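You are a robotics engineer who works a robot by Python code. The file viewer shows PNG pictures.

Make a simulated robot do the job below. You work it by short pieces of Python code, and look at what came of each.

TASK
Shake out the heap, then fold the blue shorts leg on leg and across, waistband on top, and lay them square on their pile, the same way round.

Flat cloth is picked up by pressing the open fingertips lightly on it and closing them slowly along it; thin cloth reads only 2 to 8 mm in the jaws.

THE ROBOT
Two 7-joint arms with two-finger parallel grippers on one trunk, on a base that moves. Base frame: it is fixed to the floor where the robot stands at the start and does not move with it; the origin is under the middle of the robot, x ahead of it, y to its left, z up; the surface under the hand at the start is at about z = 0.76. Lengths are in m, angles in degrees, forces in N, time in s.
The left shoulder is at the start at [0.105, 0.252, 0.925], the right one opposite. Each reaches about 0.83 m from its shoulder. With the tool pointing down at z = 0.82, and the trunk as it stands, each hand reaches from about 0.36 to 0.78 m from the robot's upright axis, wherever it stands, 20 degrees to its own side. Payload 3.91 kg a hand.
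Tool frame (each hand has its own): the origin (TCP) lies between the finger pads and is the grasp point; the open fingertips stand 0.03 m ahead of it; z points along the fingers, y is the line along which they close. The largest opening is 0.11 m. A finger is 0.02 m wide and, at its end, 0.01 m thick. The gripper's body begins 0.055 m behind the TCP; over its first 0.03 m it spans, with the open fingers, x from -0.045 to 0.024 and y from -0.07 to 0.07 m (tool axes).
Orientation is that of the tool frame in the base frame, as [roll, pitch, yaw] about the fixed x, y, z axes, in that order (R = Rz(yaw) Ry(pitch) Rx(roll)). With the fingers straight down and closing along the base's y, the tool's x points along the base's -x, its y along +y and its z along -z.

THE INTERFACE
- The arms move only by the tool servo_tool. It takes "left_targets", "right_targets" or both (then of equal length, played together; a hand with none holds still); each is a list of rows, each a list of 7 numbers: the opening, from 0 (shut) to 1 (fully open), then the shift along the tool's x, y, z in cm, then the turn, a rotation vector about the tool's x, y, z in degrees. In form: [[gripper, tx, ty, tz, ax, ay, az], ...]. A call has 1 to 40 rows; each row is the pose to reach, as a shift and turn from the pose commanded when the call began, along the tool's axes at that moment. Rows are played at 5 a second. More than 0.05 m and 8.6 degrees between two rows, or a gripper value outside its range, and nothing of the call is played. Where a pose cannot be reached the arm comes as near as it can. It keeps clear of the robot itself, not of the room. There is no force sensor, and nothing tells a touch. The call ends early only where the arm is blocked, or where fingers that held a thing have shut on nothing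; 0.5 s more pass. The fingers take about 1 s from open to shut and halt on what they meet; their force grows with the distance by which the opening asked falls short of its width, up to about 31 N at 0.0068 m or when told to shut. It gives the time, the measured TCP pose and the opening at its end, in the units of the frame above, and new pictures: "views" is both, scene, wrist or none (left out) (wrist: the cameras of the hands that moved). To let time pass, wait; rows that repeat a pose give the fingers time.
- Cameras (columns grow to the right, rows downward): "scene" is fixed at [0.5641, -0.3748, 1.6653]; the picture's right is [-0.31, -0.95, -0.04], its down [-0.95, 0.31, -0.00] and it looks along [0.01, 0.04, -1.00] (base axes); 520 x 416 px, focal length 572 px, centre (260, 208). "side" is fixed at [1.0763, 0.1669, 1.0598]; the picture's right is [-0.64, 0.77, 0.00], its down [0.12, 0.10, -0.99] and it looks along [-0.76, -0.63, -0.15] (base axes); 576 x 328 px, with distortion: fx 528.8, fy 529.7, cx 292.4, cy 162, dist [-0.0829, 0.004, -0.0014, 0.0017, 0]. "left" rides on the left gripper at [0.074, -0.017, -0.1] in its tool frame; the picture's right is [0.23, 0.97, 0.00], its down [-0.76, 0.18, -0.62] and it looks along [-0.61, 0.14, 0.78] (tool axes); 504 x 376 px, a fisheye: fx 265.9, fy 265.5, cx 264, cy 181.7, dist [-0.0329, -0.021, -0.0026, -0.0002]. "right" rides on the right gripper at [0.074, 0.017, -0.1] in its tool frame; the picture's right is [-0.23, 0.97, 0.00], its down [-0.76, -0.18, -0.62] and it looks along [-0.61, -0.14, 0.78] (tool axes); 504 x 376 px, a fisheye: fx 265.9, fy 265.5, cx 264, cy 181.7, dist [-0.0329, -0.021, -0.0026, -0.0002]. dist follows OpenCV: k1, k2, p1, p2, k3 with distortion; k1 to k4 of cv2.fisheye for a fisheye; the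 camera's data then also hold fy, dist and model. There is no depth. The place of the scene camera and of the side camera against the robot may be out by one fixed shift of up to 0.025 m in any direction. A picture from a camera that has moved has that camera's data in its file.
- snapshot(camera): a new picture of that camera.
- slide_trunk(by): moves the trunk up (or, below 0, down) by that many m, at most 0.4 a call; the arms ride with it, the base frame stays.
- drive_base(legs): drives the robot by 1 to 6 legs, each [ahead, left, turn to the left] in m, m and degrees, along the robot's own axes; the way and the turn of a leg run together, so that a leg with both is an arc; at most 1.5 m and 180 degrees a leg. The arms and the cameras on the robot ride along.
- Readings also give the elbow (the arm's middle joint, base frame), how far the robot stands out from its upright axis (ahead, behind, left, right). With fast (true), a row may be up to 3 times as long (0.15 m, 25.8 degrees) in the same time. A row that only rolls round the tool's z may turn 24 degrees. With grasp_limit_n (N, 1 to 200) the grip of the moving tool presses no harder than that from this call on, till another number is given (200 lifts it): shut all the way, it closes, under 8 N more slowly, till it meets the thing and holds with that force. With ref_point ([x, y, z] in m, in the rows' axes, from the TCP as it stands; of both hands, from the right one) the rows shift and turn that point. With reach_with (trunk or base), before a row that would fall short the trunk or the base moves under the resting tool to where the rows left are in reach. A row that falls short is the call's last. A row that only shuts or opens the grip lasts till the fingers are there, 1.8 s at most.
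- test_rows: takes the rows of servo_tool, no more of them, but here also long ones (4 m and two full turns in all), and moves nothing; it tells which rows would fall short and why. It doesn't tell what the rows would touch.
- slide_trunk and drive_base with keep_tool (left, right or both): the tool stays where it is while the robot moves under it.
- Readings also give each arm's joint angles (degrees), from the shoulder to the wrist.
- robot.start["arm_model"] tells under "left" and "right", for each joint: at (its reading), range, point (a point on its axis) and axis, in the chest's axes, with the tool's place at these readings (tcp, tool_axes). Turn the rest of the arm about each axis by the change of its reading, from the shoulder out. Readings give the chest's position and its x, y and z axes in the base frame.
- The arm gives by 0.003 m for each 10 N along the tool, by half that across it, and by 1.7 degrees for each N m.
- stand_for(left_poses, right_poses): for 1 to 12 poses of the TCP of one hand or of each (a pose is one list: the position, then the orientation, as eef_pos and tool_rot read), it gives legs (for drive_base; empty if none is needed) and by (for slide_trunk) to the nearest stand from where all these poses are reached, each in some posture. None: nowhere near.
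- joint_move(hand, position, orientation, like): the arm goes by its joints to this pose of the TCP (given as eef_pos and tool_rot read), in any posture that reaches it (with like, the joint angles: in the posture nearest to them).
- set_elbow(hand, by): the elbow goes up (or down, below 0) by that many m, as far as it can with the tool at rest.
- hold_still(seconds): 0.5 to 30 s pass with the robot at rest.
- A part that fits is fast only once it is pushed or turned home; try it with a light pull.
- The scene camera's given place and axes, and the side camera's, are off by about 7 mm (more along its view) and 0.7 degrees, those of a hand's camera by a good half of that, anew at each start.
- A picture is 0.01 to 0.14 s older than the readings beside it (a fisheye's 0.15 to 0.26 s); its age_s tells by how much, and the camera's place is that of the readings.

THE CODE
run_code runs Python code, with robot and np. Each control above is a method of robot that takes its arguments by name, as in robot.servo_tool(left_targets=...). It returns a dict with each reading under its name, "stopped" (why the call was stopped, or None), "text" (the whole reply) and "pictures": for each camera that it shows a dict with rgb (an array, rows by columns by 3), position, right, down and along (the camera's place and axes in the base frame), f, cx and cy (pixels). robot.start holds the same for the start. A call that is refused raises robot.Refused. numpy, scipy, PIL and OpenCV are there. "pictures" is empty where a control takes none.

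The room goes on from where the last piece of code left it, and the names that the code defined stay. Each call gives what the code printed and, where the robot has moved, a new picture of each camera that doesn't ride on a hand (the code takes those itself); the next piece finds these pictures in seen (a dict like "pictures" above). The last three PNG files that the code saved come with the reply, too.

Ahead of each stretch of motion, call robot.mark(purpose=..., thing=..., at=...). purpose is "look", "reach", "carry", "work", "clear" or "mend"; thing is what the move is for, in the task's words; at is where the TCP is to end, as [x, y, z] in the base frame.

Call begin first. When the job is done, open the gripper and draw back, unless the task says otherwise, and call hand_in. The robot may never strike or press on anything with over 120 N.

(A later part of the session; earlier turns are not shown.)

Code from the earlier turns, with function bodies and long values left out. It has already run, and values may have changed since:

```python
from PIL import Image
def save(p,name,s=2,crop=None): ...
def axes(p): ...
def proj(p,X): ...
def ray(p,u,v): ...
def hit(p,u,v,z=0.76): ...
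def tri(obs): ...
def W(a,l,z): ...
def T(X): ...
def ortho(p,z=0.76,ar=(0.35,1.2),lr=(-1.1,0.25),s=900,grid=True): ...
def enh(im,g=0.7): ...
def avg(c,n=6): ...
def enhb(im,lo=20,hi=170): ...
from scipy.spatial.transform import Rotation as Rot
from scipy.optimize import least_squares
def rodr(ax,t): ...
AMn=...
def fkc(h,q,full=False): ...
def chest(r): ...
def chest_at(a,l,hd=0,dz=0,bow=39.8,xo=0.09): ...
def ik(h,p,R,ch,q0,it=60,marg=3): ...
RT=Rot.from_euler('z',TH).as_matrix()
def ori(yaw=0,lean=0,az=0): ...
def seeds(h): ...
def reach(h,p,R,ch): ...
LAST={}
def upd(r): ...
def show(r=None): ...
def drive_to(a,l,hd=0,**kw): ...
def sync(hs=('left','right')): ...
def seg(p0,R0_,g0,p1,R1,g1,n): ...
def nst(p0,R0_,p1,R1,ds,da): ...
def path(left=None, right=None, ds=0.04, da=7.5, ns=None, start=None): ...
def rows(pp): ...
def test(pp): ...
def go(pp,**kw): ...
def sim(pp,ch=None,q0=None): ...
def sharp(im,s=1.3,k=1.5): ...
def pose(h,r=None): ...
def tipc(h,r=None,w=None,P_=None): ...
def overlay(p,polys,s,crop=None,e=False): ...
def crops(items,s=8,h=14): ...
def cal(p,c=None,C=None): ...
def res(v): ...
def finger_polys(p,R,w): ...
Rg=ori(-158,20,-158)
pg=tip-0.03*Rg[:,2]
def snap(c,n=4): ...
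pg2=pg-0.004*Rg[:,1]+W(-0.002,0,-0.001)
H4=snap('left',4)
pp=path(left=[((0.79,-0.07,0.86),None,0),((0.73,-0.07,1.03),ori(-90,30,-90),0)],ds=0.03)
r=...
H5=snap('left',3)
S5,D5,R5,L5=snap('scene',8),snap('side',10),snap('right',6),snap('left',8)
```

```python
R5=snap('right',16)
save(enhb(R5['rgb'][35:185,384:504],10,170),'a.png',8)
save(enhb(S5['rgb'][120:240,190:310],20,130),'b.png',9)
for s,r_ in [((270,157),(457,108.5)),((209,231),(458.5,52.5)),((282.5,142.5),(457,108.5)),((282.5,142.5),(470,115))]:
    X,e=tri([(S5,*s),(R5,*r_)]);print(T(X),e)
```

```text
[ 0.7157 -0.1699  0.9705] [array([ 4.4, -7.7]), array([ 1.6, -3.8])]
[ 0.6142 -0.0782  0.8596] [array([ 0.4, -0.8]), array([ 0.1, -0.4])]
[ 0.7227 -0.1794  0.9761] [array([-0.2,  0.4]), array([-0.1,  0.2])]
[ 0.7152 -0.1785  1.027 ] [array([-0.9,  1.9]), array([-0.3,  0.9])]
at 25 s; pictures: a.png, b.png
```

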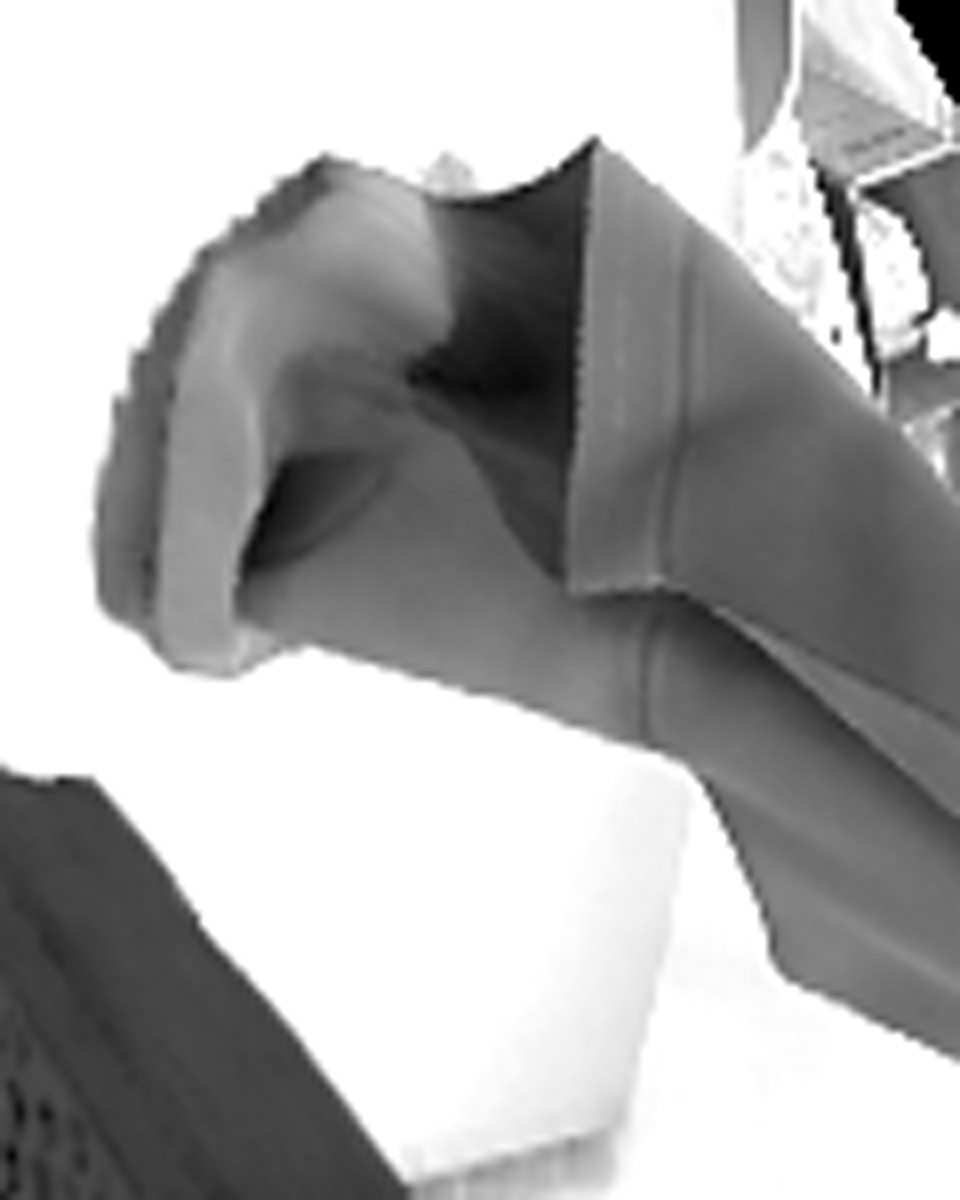

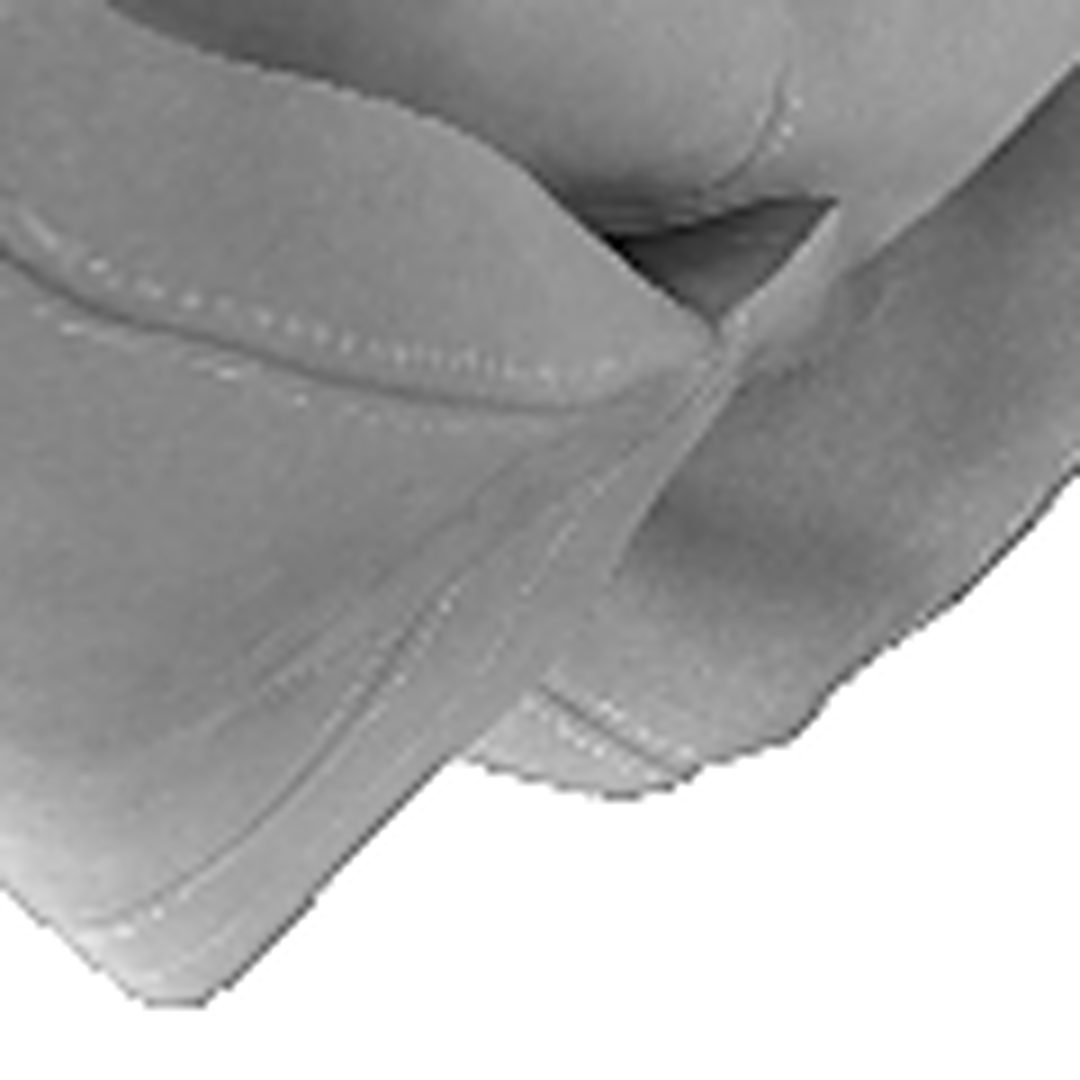

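```python
X,e=tri([(S5,270,157),(R5,466.5,107.5)]);print('seam',T(X),e)
CW=np.array([0.722,-0.179,0.976])
for yw in (90,-90):
  for az,ln in((105,85),(115,85),(110,75)):
    Rr=ori(yw+az-90,ln,az)
    pre=T(W(*CW)-0.11*Rr[:,2])
    pp=path(right=[(pre,Rr,0.7),(T(W(*CW)-0.003*Rr[:,2]),Rr,0.7),((0.72,-0.36,1.25),ori(yw,50,90),0)],ds=0.048,da=8.5)
    print(yw,az,ln);sim(pp);test(pp) if len(pp['right'])<=40 else print(len(pp['right']))
```

```text
seam [ 0.7061 -0.1665  1.0003] [array([ 1.1, -2.1]), array([ 0.4, -1. ])]
90 105 85
right max err 0.1038 at 14 q end [-38. 134.  77.  73. 151. -79. -62.]
25 rows: right hand would fall short: row 12, 13, 14, 15, 16, 17, 18, 19, 20 (row 12: joint 1, 5 at its end (1 is at the shoulder); short by 0.005 m and 1.0 degrees; another posture of the arm reaches the last pose; with reach_with the robot looks for a place from which the rows are in reach)
90 115 85
right max err 0.1136 at 15 q end [-38. 134.  77.  73. 151. -80. -62.]
26 rows: right hand would fall short: row 13, 14, 15, 16, 17, 18, 19, 20, 21 (row 13: joint 1, 5 at its end (1 is at the shoulder); short by 0.021 m and 6.0 degrees; another posture of the arm reaches the last pose; with reach_with the robot looks for a place from which the rows are in reach)
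90 110 75
right max err 0.0714 at 17 q end [-36. 134.  73.  73. 154. -79. -64.]
25 rows: right hand would fall short: row 14, 15, 16, 17, 18, 19 (row 14: joint 1, 5 at its end (1 is at the shoulder); short by 0.031 m and 8.0 degrees; another posture of the arm reaches the last pose; with reach_with the robot looks for a place from which the rows are in reach)
-90 105 85
right max err 0.1037 at 12 q end [-38. 134.  77.  73. 151. -79. 118.]
23 rows: right hand would fall short: row 11, 12, 13, 14, 15, 16, 17, 18 (row 11: joint 1, 5 at its end (1 is at the shoulder); short by 0.027 m and 6.0 degrees; another posture of the arm reaches the last pose; with reach_with the robot looks for a place from which the rows are in reach)
-90 115 85
right max err 0.1136 at 12 q end [-38. 134.  77.  73. 151. -80. 118.]
23 rows: right hand would fall short: row 11, 12, 13, 14, 15, 16, 17, 18 (row 11: joint 1, 2, 5 at its end (1 is at the shoulder); short by 0.038 m and 7.0 degrees; another posture of the arm reaches the last pose; with reach_with the robot looks for a place from which the rows are in reach)
-90 110 75
right max err 0.0714 at 14 q end [-36. 134.  73.  73. 154. -79. 116.]
22 rows: right hand would fall short: row 11, 12, 13, 14, 15, 16 (row 11: joint 1, 2, 5 at its end (1 is at the shoulder); short by 0.021 m and 4.0 degrees; another posture of the arm reaches the last pose; with reach_with the robot looks for a place from which the rows are in reach)
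at 25 s; pictures: scene, side
```

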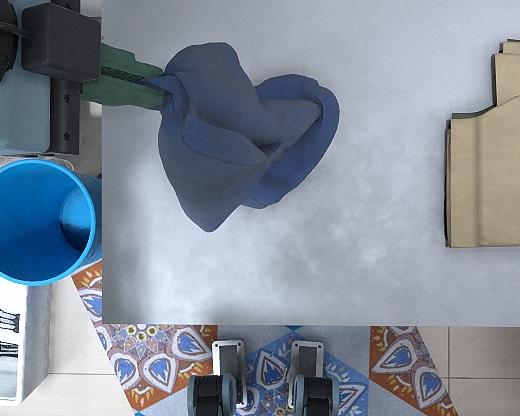

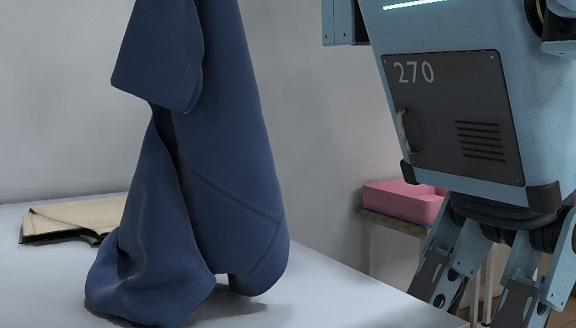

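```python
def chest_m(a,l,dz,hd=0): return chest_at(a,l,hd,dz,39.8-69.5*dz,0.0905-0.222*dz)
def ik2(h,p,R,ch,q0):
    # posture with the widest margin to the joint ends
    m=AMn[h];mid=m['rg'].mean(1);hw=(m['rg'][:,1]-m['rg'][:,0])/2
    pc=ch[1].T@(p-ch[0]);Rc=ch[1].T@R
    def f(q):
        x,Rx=fkc(h,q);return np.r_[100*(pc-x),25*Rot.from_matrix(Rc@Rx.T).as_rotvec(),0.1*((q-mid)/hw)**5,0.0003*(q-q0)]
    s=least_squares(f,np.clip(q0,m['rg'][:,0]+1.1,m['rg'][:,1]-1.1),bounds=(m['rg'][:,0]+1,m['rg'][:,1]-1),max_nfev=200)
    return s.x,np.linalg.norm(s.fun[:6])/100
def elbow(h,q,ch): return T(ch[0]+ch[1]@fkc(h,q,True)[2][3])
def chk(h,seq,q0):
    q=np.array(q0,float)
    for nm,p,R,ch in seq:
        q,e=ik2(h,W(*p),R,ch,q);print('  %-8s err %.3f'%(nm,e),np.round(q),elbow(h,q,ch))
for yw in(90,-90):
    Rr=ori(yw+20,85,110);print('yaw',yw)
    seq=[('pre',T(W(*CW)-0.22*Rr[:,2]),Rr,chest(LAST)),('grasp',CW,Rr,chest(LAST)),('high',(0.72,-0.36,1.30),ori(yw,50,90),chest_m(0.166,-0.14,0.32)),
     ('far hi',(0.88,-0.36,1.25),ori(yw,55,80),chest_m(0.27,-0.16,0.32)),('mid',(0.7,-0.36,1.0),ori(yw,40,90),chest_m(0.15,-0.16,0.2)),
     ('near',(0.52,-0.36,0.80),ori(yw,30,90),chest_m(0.08,-0.16,0.1)),('far lo',(0.88,-0.36,0.80),ori(yw,30,90),chest_m(0.22,-0.16,0.05))]
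    chk('right',seq,[70,20,30,70,-80,-80,34*np.sign(yw)])
print('left')
seq=[('high',(0.72,0.03,1.38),ori(-90,55,-90),chest_m(0.166,-0.14,0.32)),('far hi',(0.9,0.03,1.33),ori(-90,60,-75),chest_m(0.27,-0.16,0.32)),('mid',(0.7,0.03,1.0),ori(-90,40,-90),chest_m(0.15,-0.16,0.2)),
 ('near',(0.44,0.03,0.80),ori(-90,30,-90),chest_m(0.08,-0.16,0.1)),('far lo',(0.95,0.03,0.80),ori(-90,30,-90),chest_m(0.22,-0.16,0.05))]
chk('left',seq,LAST['left_joint angles'])
```

```text
yaw 90
  pre      err 0.184 [ 127.   -2.  146.   76.  -98. -114.  171.] [ 0.5489 -0.401   1.2308]
  grasp    err 0.162 [ 123.  -22.  146.   85.  -82. -114.  171.] [ 0.5339 -0.284   1.2084]
  high     err 0.205 [ 147.  -22.  122.  107.  -96. -114.  171.] [ 0.4613 -0.2909  1.4399]
  far hi   err 0.188 [151. -12. 146. 107. -79. -90. 171.] [ 0.5642 -0.3578  1.4598]
  mid      err 0.139 [154. -18. 146. 116. -85. -82. 171.] [ 0.483  -0.327   1.3081]
  near     err 0.063 [156. -22. 146. 128. -86. -75. 171.] [ 0.4435 -0.3029  1.1759]
  far lo   err 0.163 [157. -20. 146. 105. -76. -69. 171.] [ 0.6024 -0.3144  1.1165]
yaw -90
  pre      err 0.044 [ 100.   14.  146.    3.  -69. -114.   69.] [ 0.5251 -0.4878  1.0791]
  grasp    err 0.036 [  95.   -5.   98.    3.  -19. -110.   70.] [ 0.5366 -0.3914  1.0692]
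  high     err 0.075 [ 126.   10.  146.    3.  -98. -114.   95.] [ 0.5212 -0.4639  1.3303]
  far hi   err 0.062 [ 119.    8.   95.    3.  -42. -106.   88.] [ 0.6278 -0.4908  1.3108]
  mid      err 0.121 [ 115.    7.   13.    3.   27. -113.   86.] [ 0.5439 -0.459   1.1549]
  near     err 0.224 [ 110.    7.  -35.    3.   67. -113.   81.] [ 0.4948 -0.433   0.9767]
  far lo   err 0.000 [115.  35. -71.  67. 103. -83. 120.] [ 0.6003 -0.5807  0.9301]
left
  high     err 0.000 [115.  34. -56.  65. 124. -92. -44.] [0.4885 0.279  1.3072]
  far hi   err 0.000 [107.  33. -51.  60. 114. -81. -59.] [0.5997 0.255  1.2683]
  mid      err 0.000 [101.  48. -65.  91. 111. -77. -50.] [0.4511 0.3221 1.0784]
  near     err 0.000 [ 92.  70. -70. 139.  89. -64. -26.] [0.2907 0.3952 0.9639]
  far lo   err 0.000 [122.  16. -74.  28. 105. -87. -79.] [0.6429 0.1562 0.9572]
at 25 s; pictures: none, as the robot has not moved
```

```python
for yw in(90,):
    Rr=ori(yw+20,85,110);print('yaw',yw)
    seq=[('pre',T(W(*CW)-0.22*Rr[:,2]),Rr,chest(LAST)),('grasp',CW,Rr,chest(LAST)),('high',(0.72,-0.36,1.30),ori(yw,50,90),chest_m(0.166,-0.14,0.32)),
     ('far hi',(0.88,-0.36,1.25),ori(yw,55,80),chest_m(0.27,-0.16,0.32)),('mid',(0.7,-0.36,1.0),ori(yw,40,90),chest_m(0.15,-0.16,0.2)),
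     ('near',(0.52,-0.36,0.80),ori(yw,30,90),chest_m(0.08,-0.16,0.1)),('far lo',(0.88,-0.36,0.80),ori(yw,30,90),chest_m(0.22,-0.16,0.05))]
    chk('right',seq,[80,40,-60,70,130,-90,-40])
for yw in(90,-90):
  for az,ln in((100,80),(105,70),(110,80)):
    Rr=ori(yw+az-90,ln,az);print(yw,az,ln)
    chk('right',[('pre',T(W(*CW)-0.15*Rr[:,2]),Rr,chest(LAST)),('grasp',CW,Rr,chest(LAST))],[80,40,-60,70,130,-90,-40 if yw>0 else 120])
```

```text
yaw 90
  pre      err 0.035 [  96.   19.  -61.   11.  142. -114. -106.] [ 0.5325 -0.4791  1.096 ]
  grasp    err 0.000 [ 75.  14. -40.  54. 124. -89. -86.] [ 0.4936 -0.4534  0.9936]
  high     err 0.000 [110.  43. -62.  71. 125. -91. -51.] [ 0.4646 -0.6002  1.2771]
  far hi   err 0.000 [100.  38. -55.  68. 115. -81. -59.] [ 0.5845 -0.5995  1.2335]
  mid      err 0.000 [101.  49. -65.  91. 111. -78. -51.] [ 0.4471 -0.6463  1.0797]
  near     err 0.000 [ 97.  63. -71. 122.  95. -67. -36.] [ 0.3274 -0.6961  0.959 ]
  far lo   err 0.000 [118.  36. -76.  67. 106. -80. -61.] [ 0.6003 -0.5831  0.9402]
90 100 80
  pre      err 0.000 [ 76.  29. -36.  58. 126. -91. -83.] [ 0.4737 -0.5407  1.0166]
  grasp    err 0.000 [ 69.  17. -35.  69. 113. -78. -75.] [ 0.4693 -0.474   0.9684]
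90 105 70
  pre      err 0.000 [ 88.  29. -50.  54. 127. -94. -83.] [ 0.501  -0.5369  1.0675]
  grasp    err 0.000 [ 77.  20. -46.  67. 114. -80. -75.] [ 0.4923 -0.4851  1.0056]
90 110 80
  pre      err 0.000 [  94.   17.  -52.   20.  131. -109. -100.] [ 0.5336 -0.4658  1.0873]
  grasp    err 0.000 [ 77.  15. -43.  57. 121. -87. -84.] [ 0.4962 -0.4607  1.0004]
-90 100 80
  pre      err 0.000 [ 76.  30. -37.  58. 126. -91.  97.] [ 0.4737 -0.5413  1.0172]
  grasp    err 0.000 [ 69.  17. -36.  69. 114. -78. 105.] [ 0.4697 -0.4754  0.9694]
-90 105 70
  pre      err 0.000 [ 88.  30. -50.  54. 127. -94.  97.] [ 0.501  -0.5373  1.0681]
  grasp    err 0.000 [ 78.  20. -47.  67. 115. -79. 105.] [ 0.4927 -0.4862  1.0068]
-90 110 80
  pre      err 0.000 [  94.   17.  -52.   20.  131. -109.   80.] [ 0.5335 -0.466   1.0873]
  grasp    err 0.000 [ 77.  15. -43.  57. 122. -87.  96.] [ 0.4964 -0.4612  1.0007]
at 25 s; pictures: none, as the robot has not moved
```

```python
Rp=ori(98,78,98);pre=np.array([0.725,-0.34,1.005])
qt,e=ik2('right',W(*pre),Rp,chest(LAST),np.array([76,30,-40,62,125,-88,-78.]));print(qt,e)
q0=np.array(LAST['right_joint angles']);ch=chest(LAST)
for t in np.linspace(0,1,11):
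    q=q0+(qt-q0)*t;x,Rx,pts,_=fkc('right',q,True);print(T(ch[0]+ch[1]@x),T(ch[0]+ch[1]@pts[5]),T(ch[0]+ch[1]@pts[3]))
```

```text
[ 70.9349  34.1446 -32.3132  68.6129 124.2461 -88.4717 -77.9842] 1.447577461161629e-06
[ 0.5397 -0.5945  1.3244] [ 0.5409 -0.5933  1.5144] [ 0.2565 -0.6344  1.4019]
[ 0.534  -0.643   1.2946] [ 0.5221 -0.6741  1.4816] [ 0.2393 -0.6709  1.358 ]
[ 0.5343 -0.678   1.253 ] [ 0.5104 -0.7399  1.4311] [ 0.2307 -0.6987  1.3074]
[ 0.5427 -0.6969  1.2037] [ 0.5095 -0.7869  1.3677] [ 0.2317 -0.7168  1.253 ]
[ 0.56   -0.6975  1.1514] [ 0.5214 -0.8127  1.2975] [ 0.2428 -0.7247  1.1979]
[ 0.5856 -0.679   1.101 ] [ 0.5461 -0.8158  1.2268] [ 0.2636 -0.7221  1.1454]
[ 0.6173 -0.6415  1.0574] [ 0.5819 -0.7961  1.162 ] [ 0.2927 -0.7091  1.0982]
[ 0.6515 -0.5861  1.0242] [ 0.6252 -0.7544  1.1083] [ 0.3283 -0.6861  1.0589]
[ 0.684  -0.5151  1.0042] [ 0.6714 -0.693   1.0697] [ 0.368  -0.6539  1.0294]
[ 0.71   -0.4318  0.9981] [ 0.7152 -0.615   1.0483] [ 0.4088 -0.6135  1.0109]
[ 0.7249 -0.34    1.005 ] [ 0.7508 -0.524   1.0445] [ 0.4479 -0.5663  1.0038]
at 25 s; pictures: none, as the robot has not moved
```

```python
def jpath(h,qa,qb,ch,n=11):
    o=[]
    for t in np.linspace(0,1,n):
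        x,Rx,pts,_=fkc(h,qa+(qb-qa)*t,True);o.append([T(ch[0]+ch[1]@x),T(ch[0]+ch[1]@pts[5]),T(ch[0]+ch[1]@pts[3])])
    return np.array(o)
for p,R in [((0.66,-0.40,1.25),ori(45,30,90)),((0.68,-0.36,1.22),ori(60,45,90)),((0.70,-0.36,1.20),ori(80,55,90)),((0.72,-0.38,1.25),ori(60,45,70))]:
    pp=path(right=[(p,R,0.7)],ds=0.045,da=8.3);qm=sim(pp)['right'];test(pp)
    J=jpath('right',qm,qt,ch);print(' wrist min l',J[:,1,1].min(),'tcp max l',J[:,0,1].max(),'elbow',J[:,2,1].min(),J[0,2])
```

```text
right max err 0.0000 at 6 q end [-12. 135.  47.  85. 152. -81. -19.]
7 rows: every row is in reach
 wrist min l -0.8265086119280404 tcp max l -0.33999378046570705 elbow -0.7239245055916528 [ 0.3779 -0.6122  1.3701]
right max err 0.0000 at 8 q end [-22. 132.  54.  87. 159. -70. -37.]
9 rows: every row is in reach
 wrist min l -0.8232650973413178 tcp max l -0.3399937804657071 elbow -0.7241857986712711 [ 0.4011 -0.6246  1.3319]
right max err 0.0000 at 11 q end [-32. 129.  59.  85. 163. -68. -63.]
12 rows: every row is in reach
 wrist min l -0.8324204791718455 tcp max l -0.3399937804657071 elbow -0.72473946901638 [ 0.4154 -0.6344  1.2957]
right max err 0.0000 at 8 q end [-20. 131.  55.  85. 151. -63. -38.]
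9 rows: every row is in reach
 wrist min l -0.8300417320458326 tcp max l -0.33999378046570705 elbow -0.7242752622575215 [ 0.3933 -0.626   1.3384]
at 25 s; pictures: scene, side
```

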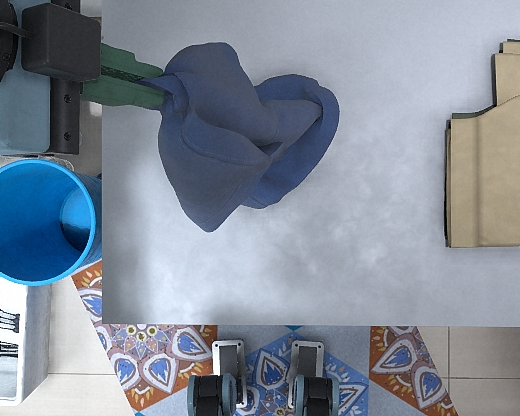

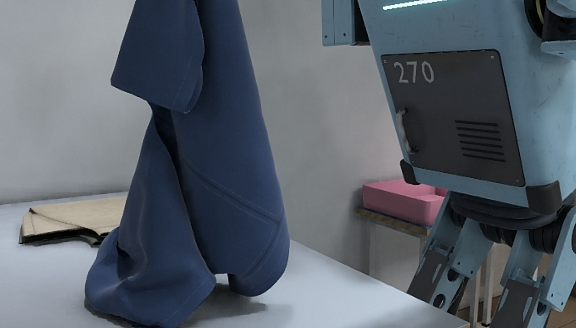

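```python
qm=(q0+qt)/2;qm[3]=108;qm[1]=80;qm[5]=-85
J=np.r_[jpath('right',q0,qm,ch,6),jpath('right',qm,qt,ch,6)]
for j in J: print(j[0],j[1],j[2])
x,Rx=fkc('right',qm);pm=ch[0]+ch[1]@x;Rm=ch[1]@Rx;print(qm,RT.T@Rm)
```

```text
[ 0.5397 -0.5945  1.3244] [ 0.5409 -0.5933  1.5144] [ 0.2565 -0.6344  1.4019]
[ 0.5356 -0.6198  1.2759] [ 0.5274 -0.6482  1.4635] [ 0.2394 -0.6726  1.3553]
[ 0.5381 -0.6237  1.224 ] [ 0.5219 -0.6822  1.4041] [ 0.2314 -0.7011  1.3016]
[ 0.5467 -0.6058  1.1753] [ 0.5251 -0.6936  1.3424] [ 0.2337 -0.7188  1.2439]
[ 0.559  -0.5673  1.1357] [ 0.5359 -0.6827  1.2849] [ 0.2467 -0.725   1.1859]
[ 0.5706 -0.5112  1.11  ] [ 0.5512 -0.6511  1.2371] [ 0.2696 -0.7196  1.131 ]
[ 0.5706 -0.5112  1.11  ] [ 0.5512 -0.6511  1.2371] [ 0.2696 -0.7196  1.131 ]
[ 0.6053 -0.5077  1.0874] [ 0.5861 -0.6652  1.1918] [ 0.2983 -0.705   1.0876]
[ 0.6404 -0.4886  1.0621] [ 0.6262 -0.659   1.1451] [ 0.3329 -0.6815  1.0519]
[ 0.6738 -0.4532  1.0381] [ 0.6694 -0.6319  1.1023] [ 0.371  -0.6499  1.0255]
[ 0.703  -0.4026  1.0184] [ 0.7122 -0.5858  1.0678] [ 0.4103 -0.6111  1.0094]
[ 0.7249 -0.34    1.005 ] [ 0.7508 -0.524   1.0445] [ 0.4479 -0.5663  1.0038]
[ 45.6174  80.      -4.4066 108.     128.0731 -85.     -32.4921] [[-0.4865 -0.8676  0.1024]
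 [-0.5497  0.3951  0.7359]
 [-0.679   0.3018 -0.6692]]
at 25 s; pictures: none, as the robot has not moved
```

```python
def eul(R): return [float(v) for v in Rot.from_matrix(R).as_euler('xyz',degrees=True)]
robot.mark(purpose='reach',thing='waistband corner of the blue shorts',at=list(W(*CW)))
r=upd(robot.joint_move(hand='right',position=[float(v) for v in pm],orientation=eul(Rm),like=[float(v) for v in qm]));show()
if not r['stopped']:
    r=upd(robot.joint_move(hand='right',position=[float(v) for v in W(*pre)],orientation=eul(Rp),like=[float(v) for v in qt]));show()
sync(['right'])
S6,D6,R6=snap('scene',4),snap('side',4),snap('right',8)
save(R6,'a.png',2.5)
```

```text
stopped None clock 27.2
left T [ 0.7304 -0.0703  1.2802] rot [179.9, 29.9, 71.3] w 0.0041 q [119.5, 11.4, -42.4, 60.5, 90.8, -112.0, -34.2] elb [0.5465 0.1566 1.2359]
right T [ 0.571  -0.5114  1.11  ] rot [156.0, 42.8, -150.0] w 0.11 q [48.0, 83.3, -9.4, 108.1, 130.5, -82.1, -34.7] elb [ 0.2635 -0.7229  1.148 ]
base [ 0.1659 -0.1406] -0.1999999999999993 chest [ 0.2016 -0.1401  1.1827] bow 22.79281624245153 [-0.435, 0.079] [0.62, 0.28, 0.38, 0.65]
stopped None clock 29.8
left T [ 0.7305 -0.0704  1.2795] rot [179.9, 29.8, 71.3] w 0.0041 q [119.2, 11.4, -42.5, 60.6, 90.8, -111.9, -34.3] elb [0.5464 0.1574 1.2361]
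right T [ 0.7256 -0.3399  1.0054] rot [-179.0, 77.9, -99.2] w 0.11 q [72.3, 35.3, -35.9, 68.0, 126.9, -87.3, -79.6] elb [ 0.4493 -0.5704  1.0121]
base [ 0.1659 -0.1406] -0.1999999999999993 chest [ 0.2014 -0.1403  1.184 ] bow 22.668574993759925 [-0.435, 0.079] [0.64, 0.28, 0.38, 0.51]
at 30 s; pictures: scene, side, a.png
```

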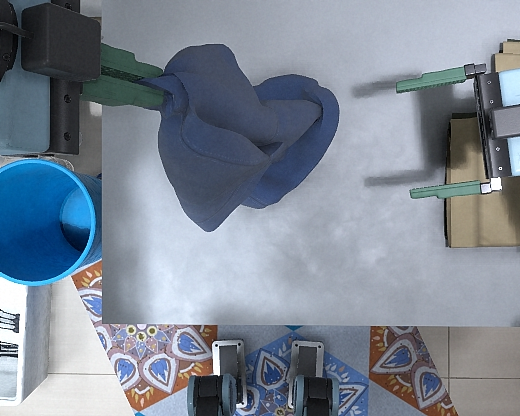

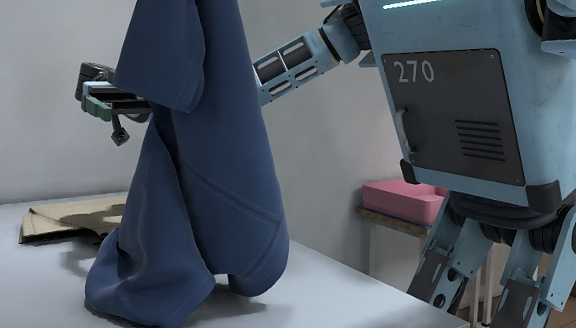

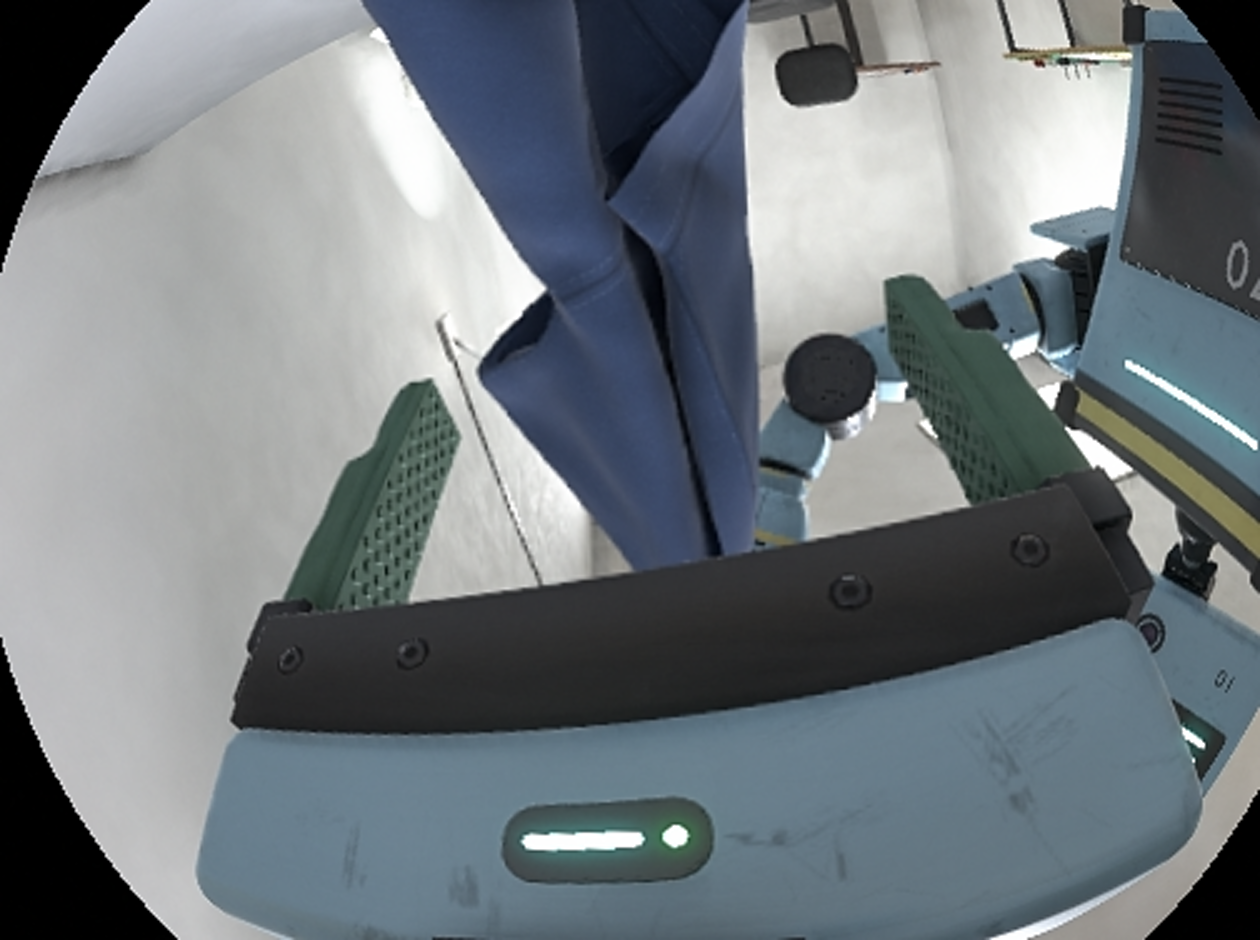

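```python
R6=snap('right',12);R5c=R5
save(enhb(R6['rgb'][0:200,170:320],5,130),'a.png',6)
X,e=tri([(S6,283.5,142),(R6,243,80.5),(R5,455,108.5)]);print('corner',T(X),e);CW=T(X)
X,e=tri([(S6,270,157),(R6,264,100),(R5,466.5,107.5)]);print('wb seam',T(X),e)
X,e=tri([(S6,277,131),(R6,240,108),(R5,464.5,118)]);print('column',T(X),e)
save(enhb(S6['rgb'][100:200,220:320],20,130),'b.png',9)
```

```text
corner [ 0.7226 -0.1816  0.9713] [array([0.7, 1.4]), array([-2.8,  1.1]), array([ 0.2, -0.6])]
wb seam [ 0.7047 -0.1667  1.    ] [array([ 1.3, -0.8]), array([-2.2,  1.2]), array([ 0.3, -1.6])]
column [ 0.7324 -0.1729  1.0016] [array([-0.2,  0.8]), array([-1.8,  1.5]), array([-0.2, -0.8])]
at 30 s; pictures: a.png, b.png
```

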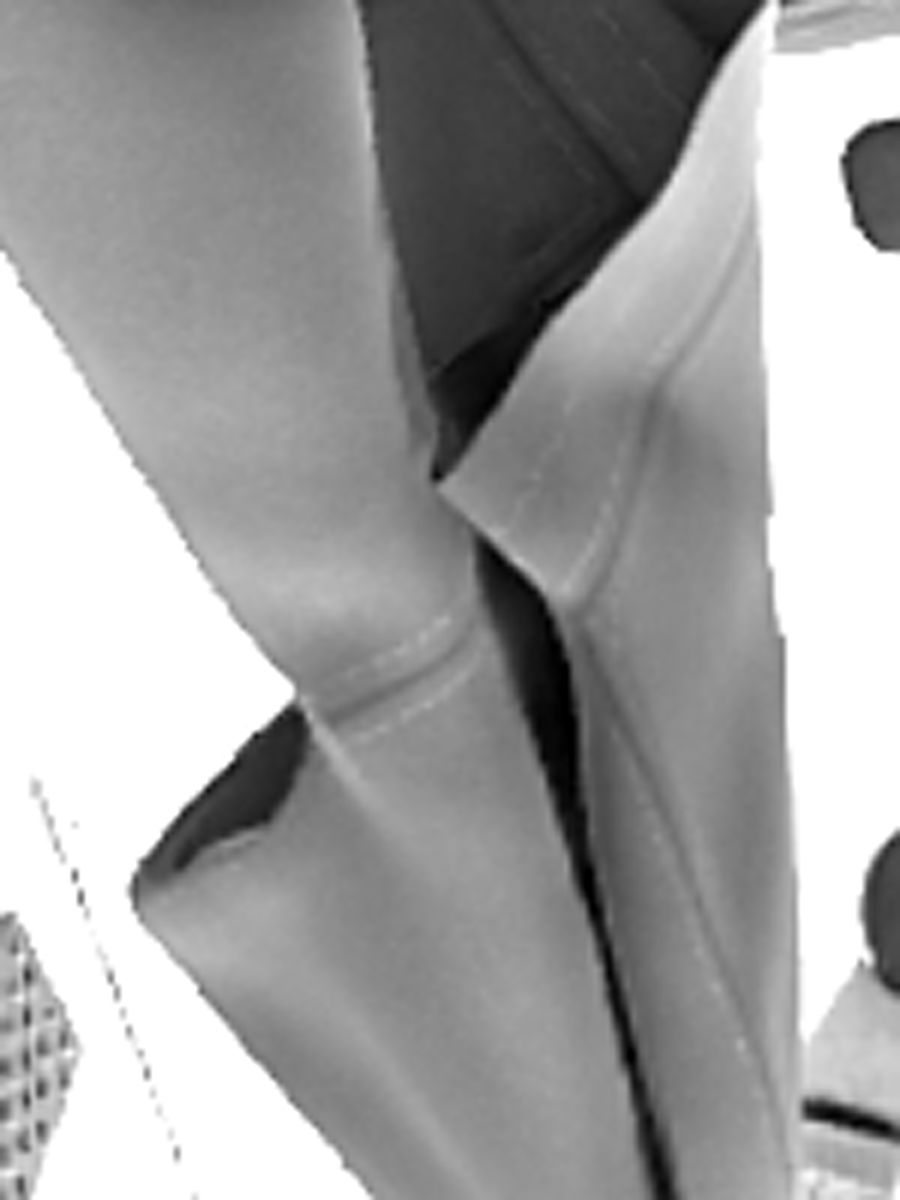

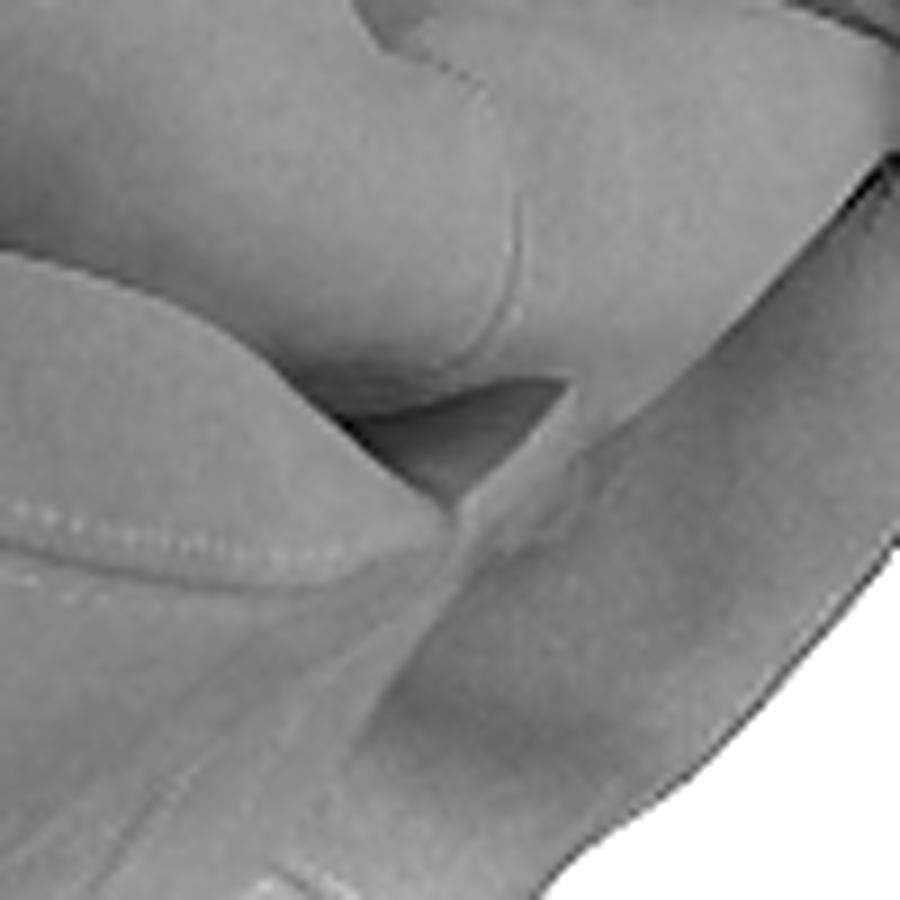

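```python
def frame(z,x):
    z=np.array(z,float);z/=np.linalg.norm(z);x=np.array(x,float);x-=z*(x@z);x/=np.linalg.norm(x);return RT@np.array([x,np.cross(z,x),z]).T
az=np.radians(104)
Rw=frame([np.cos(az),np.sin(az),-0.10],[0.40,0,-0.9]);print(RT.T@Rw)
em=W(0.712,-0.1725,0.988)
pw=em+0.017*Rw[:,1]
print(T(pw))
fp=finger_polys(pw,Rw,0.05)
Image.fromarray(overlay(S6,fp,9,(220,100,320,200))).save('a.png')
Image.fromarray(overlay(R6,fp,7,(190,30,340,170))).save('b.png')
pp=path(right=[(T(pw-0.06*Rw[:,2]),Rw,0.46),(T(pw),Rw,0.46)]);sim(pp);test(pp)
```

```text
[[ 0.4045 -0.8823 -0.2407]
 [ 0.0066 -0.2604  0.9655]
 [-0.9145 -0.3921 -0.0995]]
[ 0.697  -0.1769  0.9813]
right max err 0.0000 at 0 q end [  68.   19.  -38.   72.  121.  -78. -101.]
6 rows: every row is in reach
at 30 s; pictures: scene, side, a.png, b.png
```

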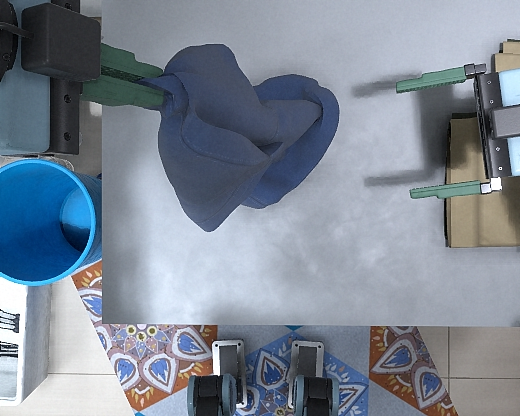

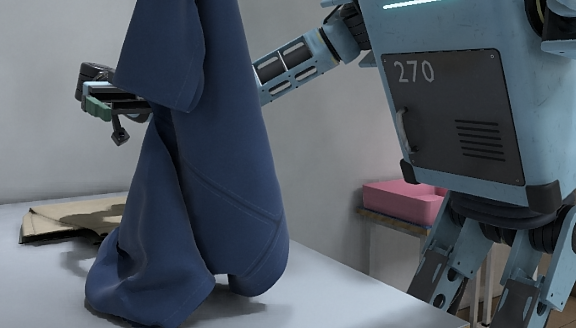

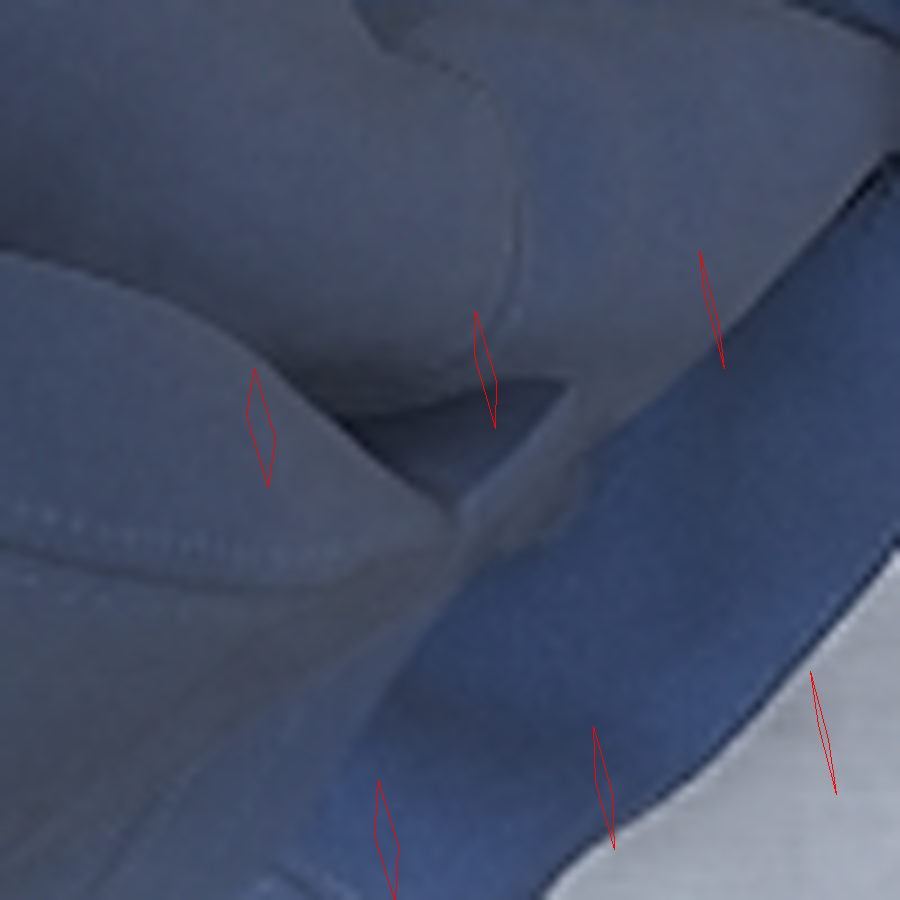

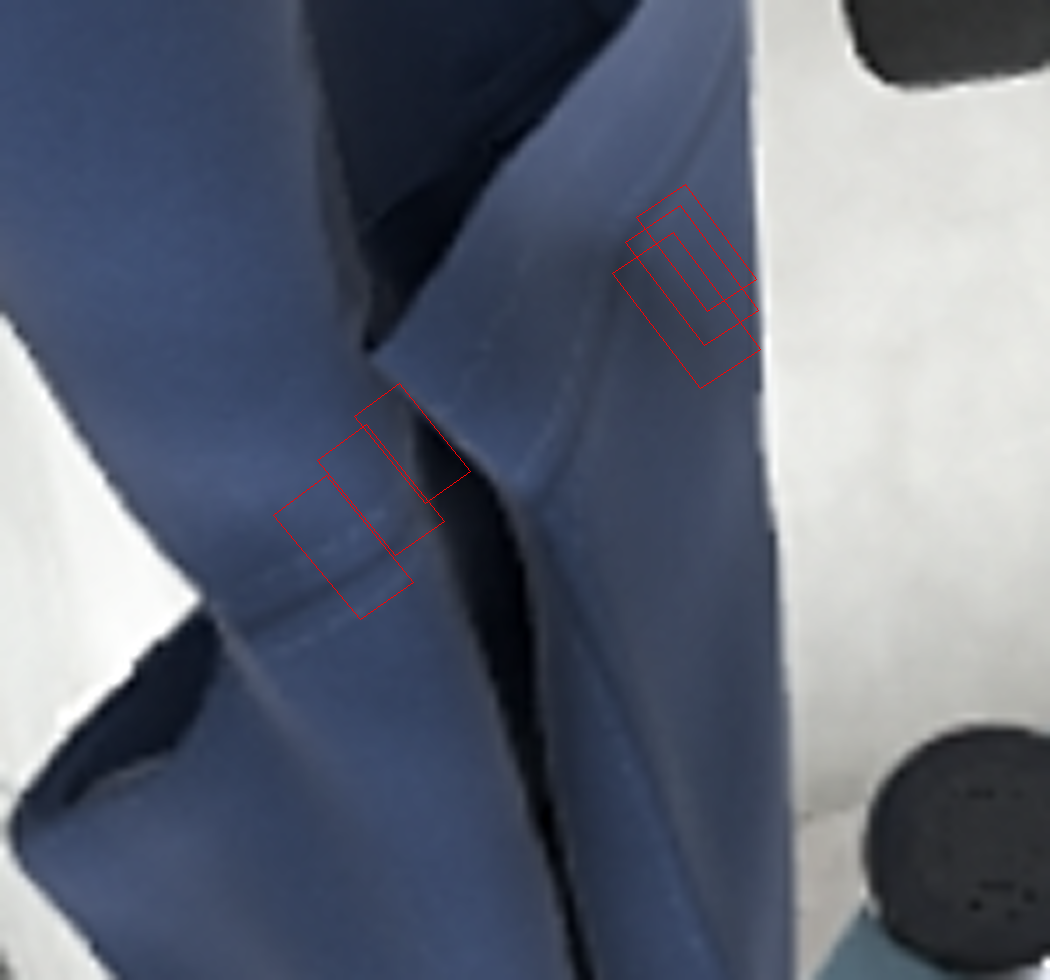

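```python
pp=path(right=[(T(pw-0.042*Rw[:,2]),Rw,0.48)],ds=0.03)
r=go(pp)
S7,R7=snap('scene',4),snap('right',6)
fp=finger_polys(pw,Rw,0.053)[::3]+finger_polys(*pose('right'),LAST['right_gripper_width'])[::3]
Image.fromarray(overlay(S7,fp,6,(220,80,380,220))).save('a.png')
Image.fromarray(overlay(R7,fp,4,(140,30,400,250))).save('b.png')
```

```text
right err mm [-0.475  -0.2027 -0.913 ] deg 0.3
stopped None clock 31.8
left T [ 0.7304 -0.0703  1.2798] rot [179.9, 29.9, 71.3] w 0.0041 q [119.2, 11.4, -42.5, 60.6, 90.8, -112.0, -34.3] elb [0.5464 0.1574 1.2361]
right T [ 0.7066 -0.2177  0.9846] rot [-103.7, 66.3, -17.0] w 0.0525 q [68.3, 21.8, -35.8, 69.4, 122.8, -82.7, -102.4] elb [ 0.4614 -0.4998  0.9729]
base [ 0.1659 -0.1406] -0.1999999999999993 chest [ 0.2015 -0.1403  1.1839] bow 22.68720399254686 [-0.435, 0.079] [0.64, 0.28, 0.38, 0.44]
at 32 s; pictures: scene, side, a.png, b.png
```

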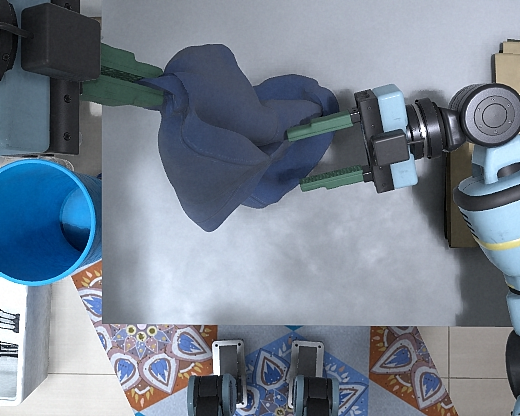

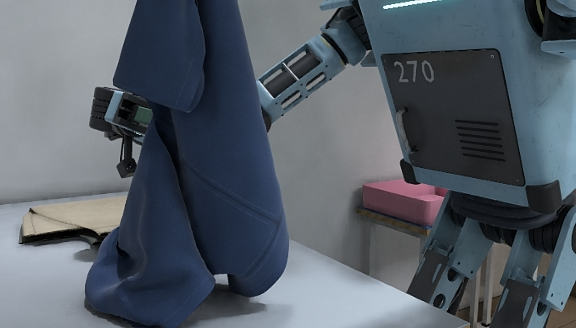

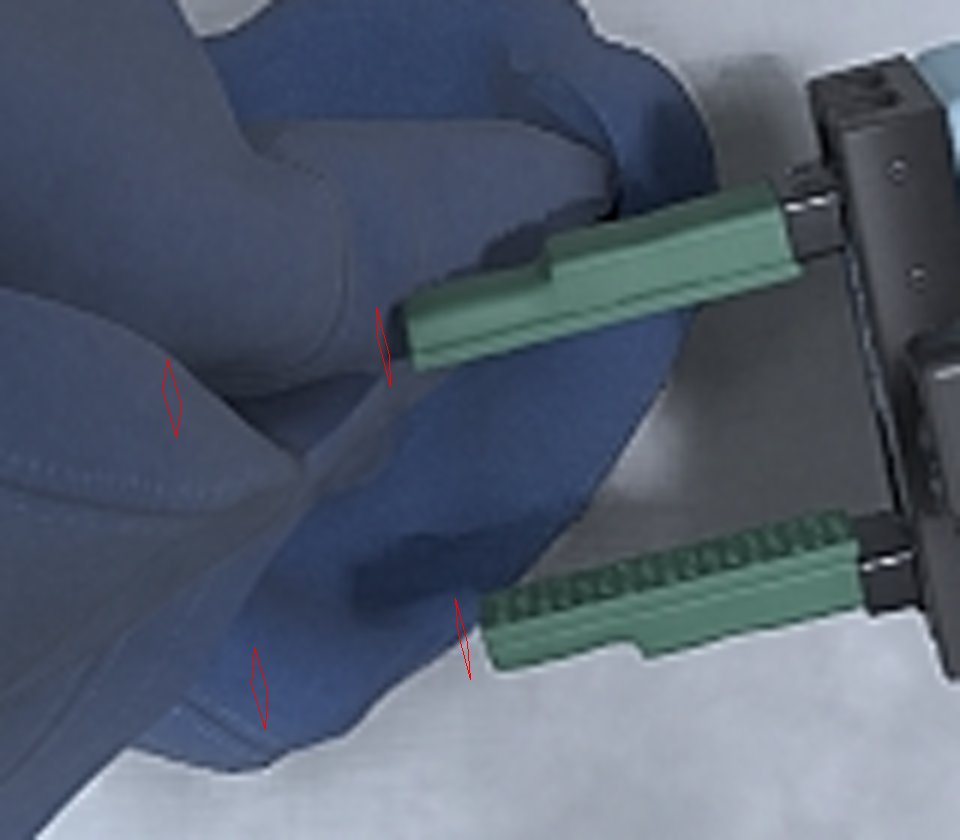

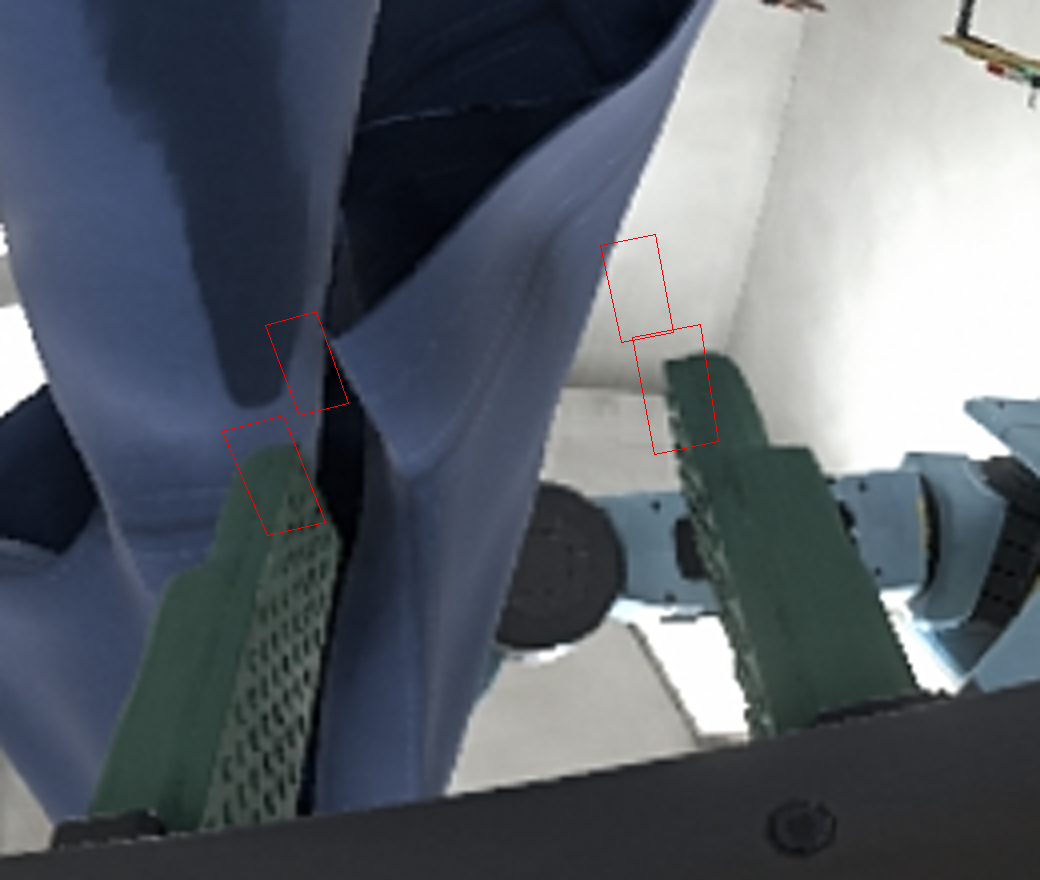

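```python
pp=path(right=[(T(pw+0.006*Rw[:,2]-0.001*Rw[:,1]),Rw,0.48),(T(pw+0.006*Rw[:,2]-0.003*Rw[:,1]),Rw,0)],ds=0.016,ns=[None,4])
r=go(pp)
S8,R8=snap('scene',4),snap('right',6)
save(S8['rgb'][80:220,200:380],'a.png',6)
save(R8['rgb'][30:250,140:400],'b.png',4)
```

```text
right err mm [-0.1084 -0.4251 -0.1132] deg 0.4
stopped None clock 45.0
left T [ 0.7303 -0.0704  1.2796] rot [179.9, 29.8, 71.3] w 0.0041 q [119.2, 11.4, -42.5, 60.6, 90.8, -112.0, -34.3] elb [0.5464 0.1574 1.2361]
right T [ 0.6981 -0.1708  0.9818] rot [-103.7, 66.4, -17.1] w 0.0036 q [67.3, 17.8, -37.1, 71.7, 119.5, -78.2, -100.4] elb [ 0.4623 -0.4774  0.964 ]
base [ 0.1659 -0.1406] -0.1999999999999993 chest [ 0.2015 -0.1403  1.1838] bow 22.68720399254686 [-0.435, 0.079] [0.63, 0.28, 0.38, 0.42]
at 45 s; pictures: scene, side, a.png, b.png
```

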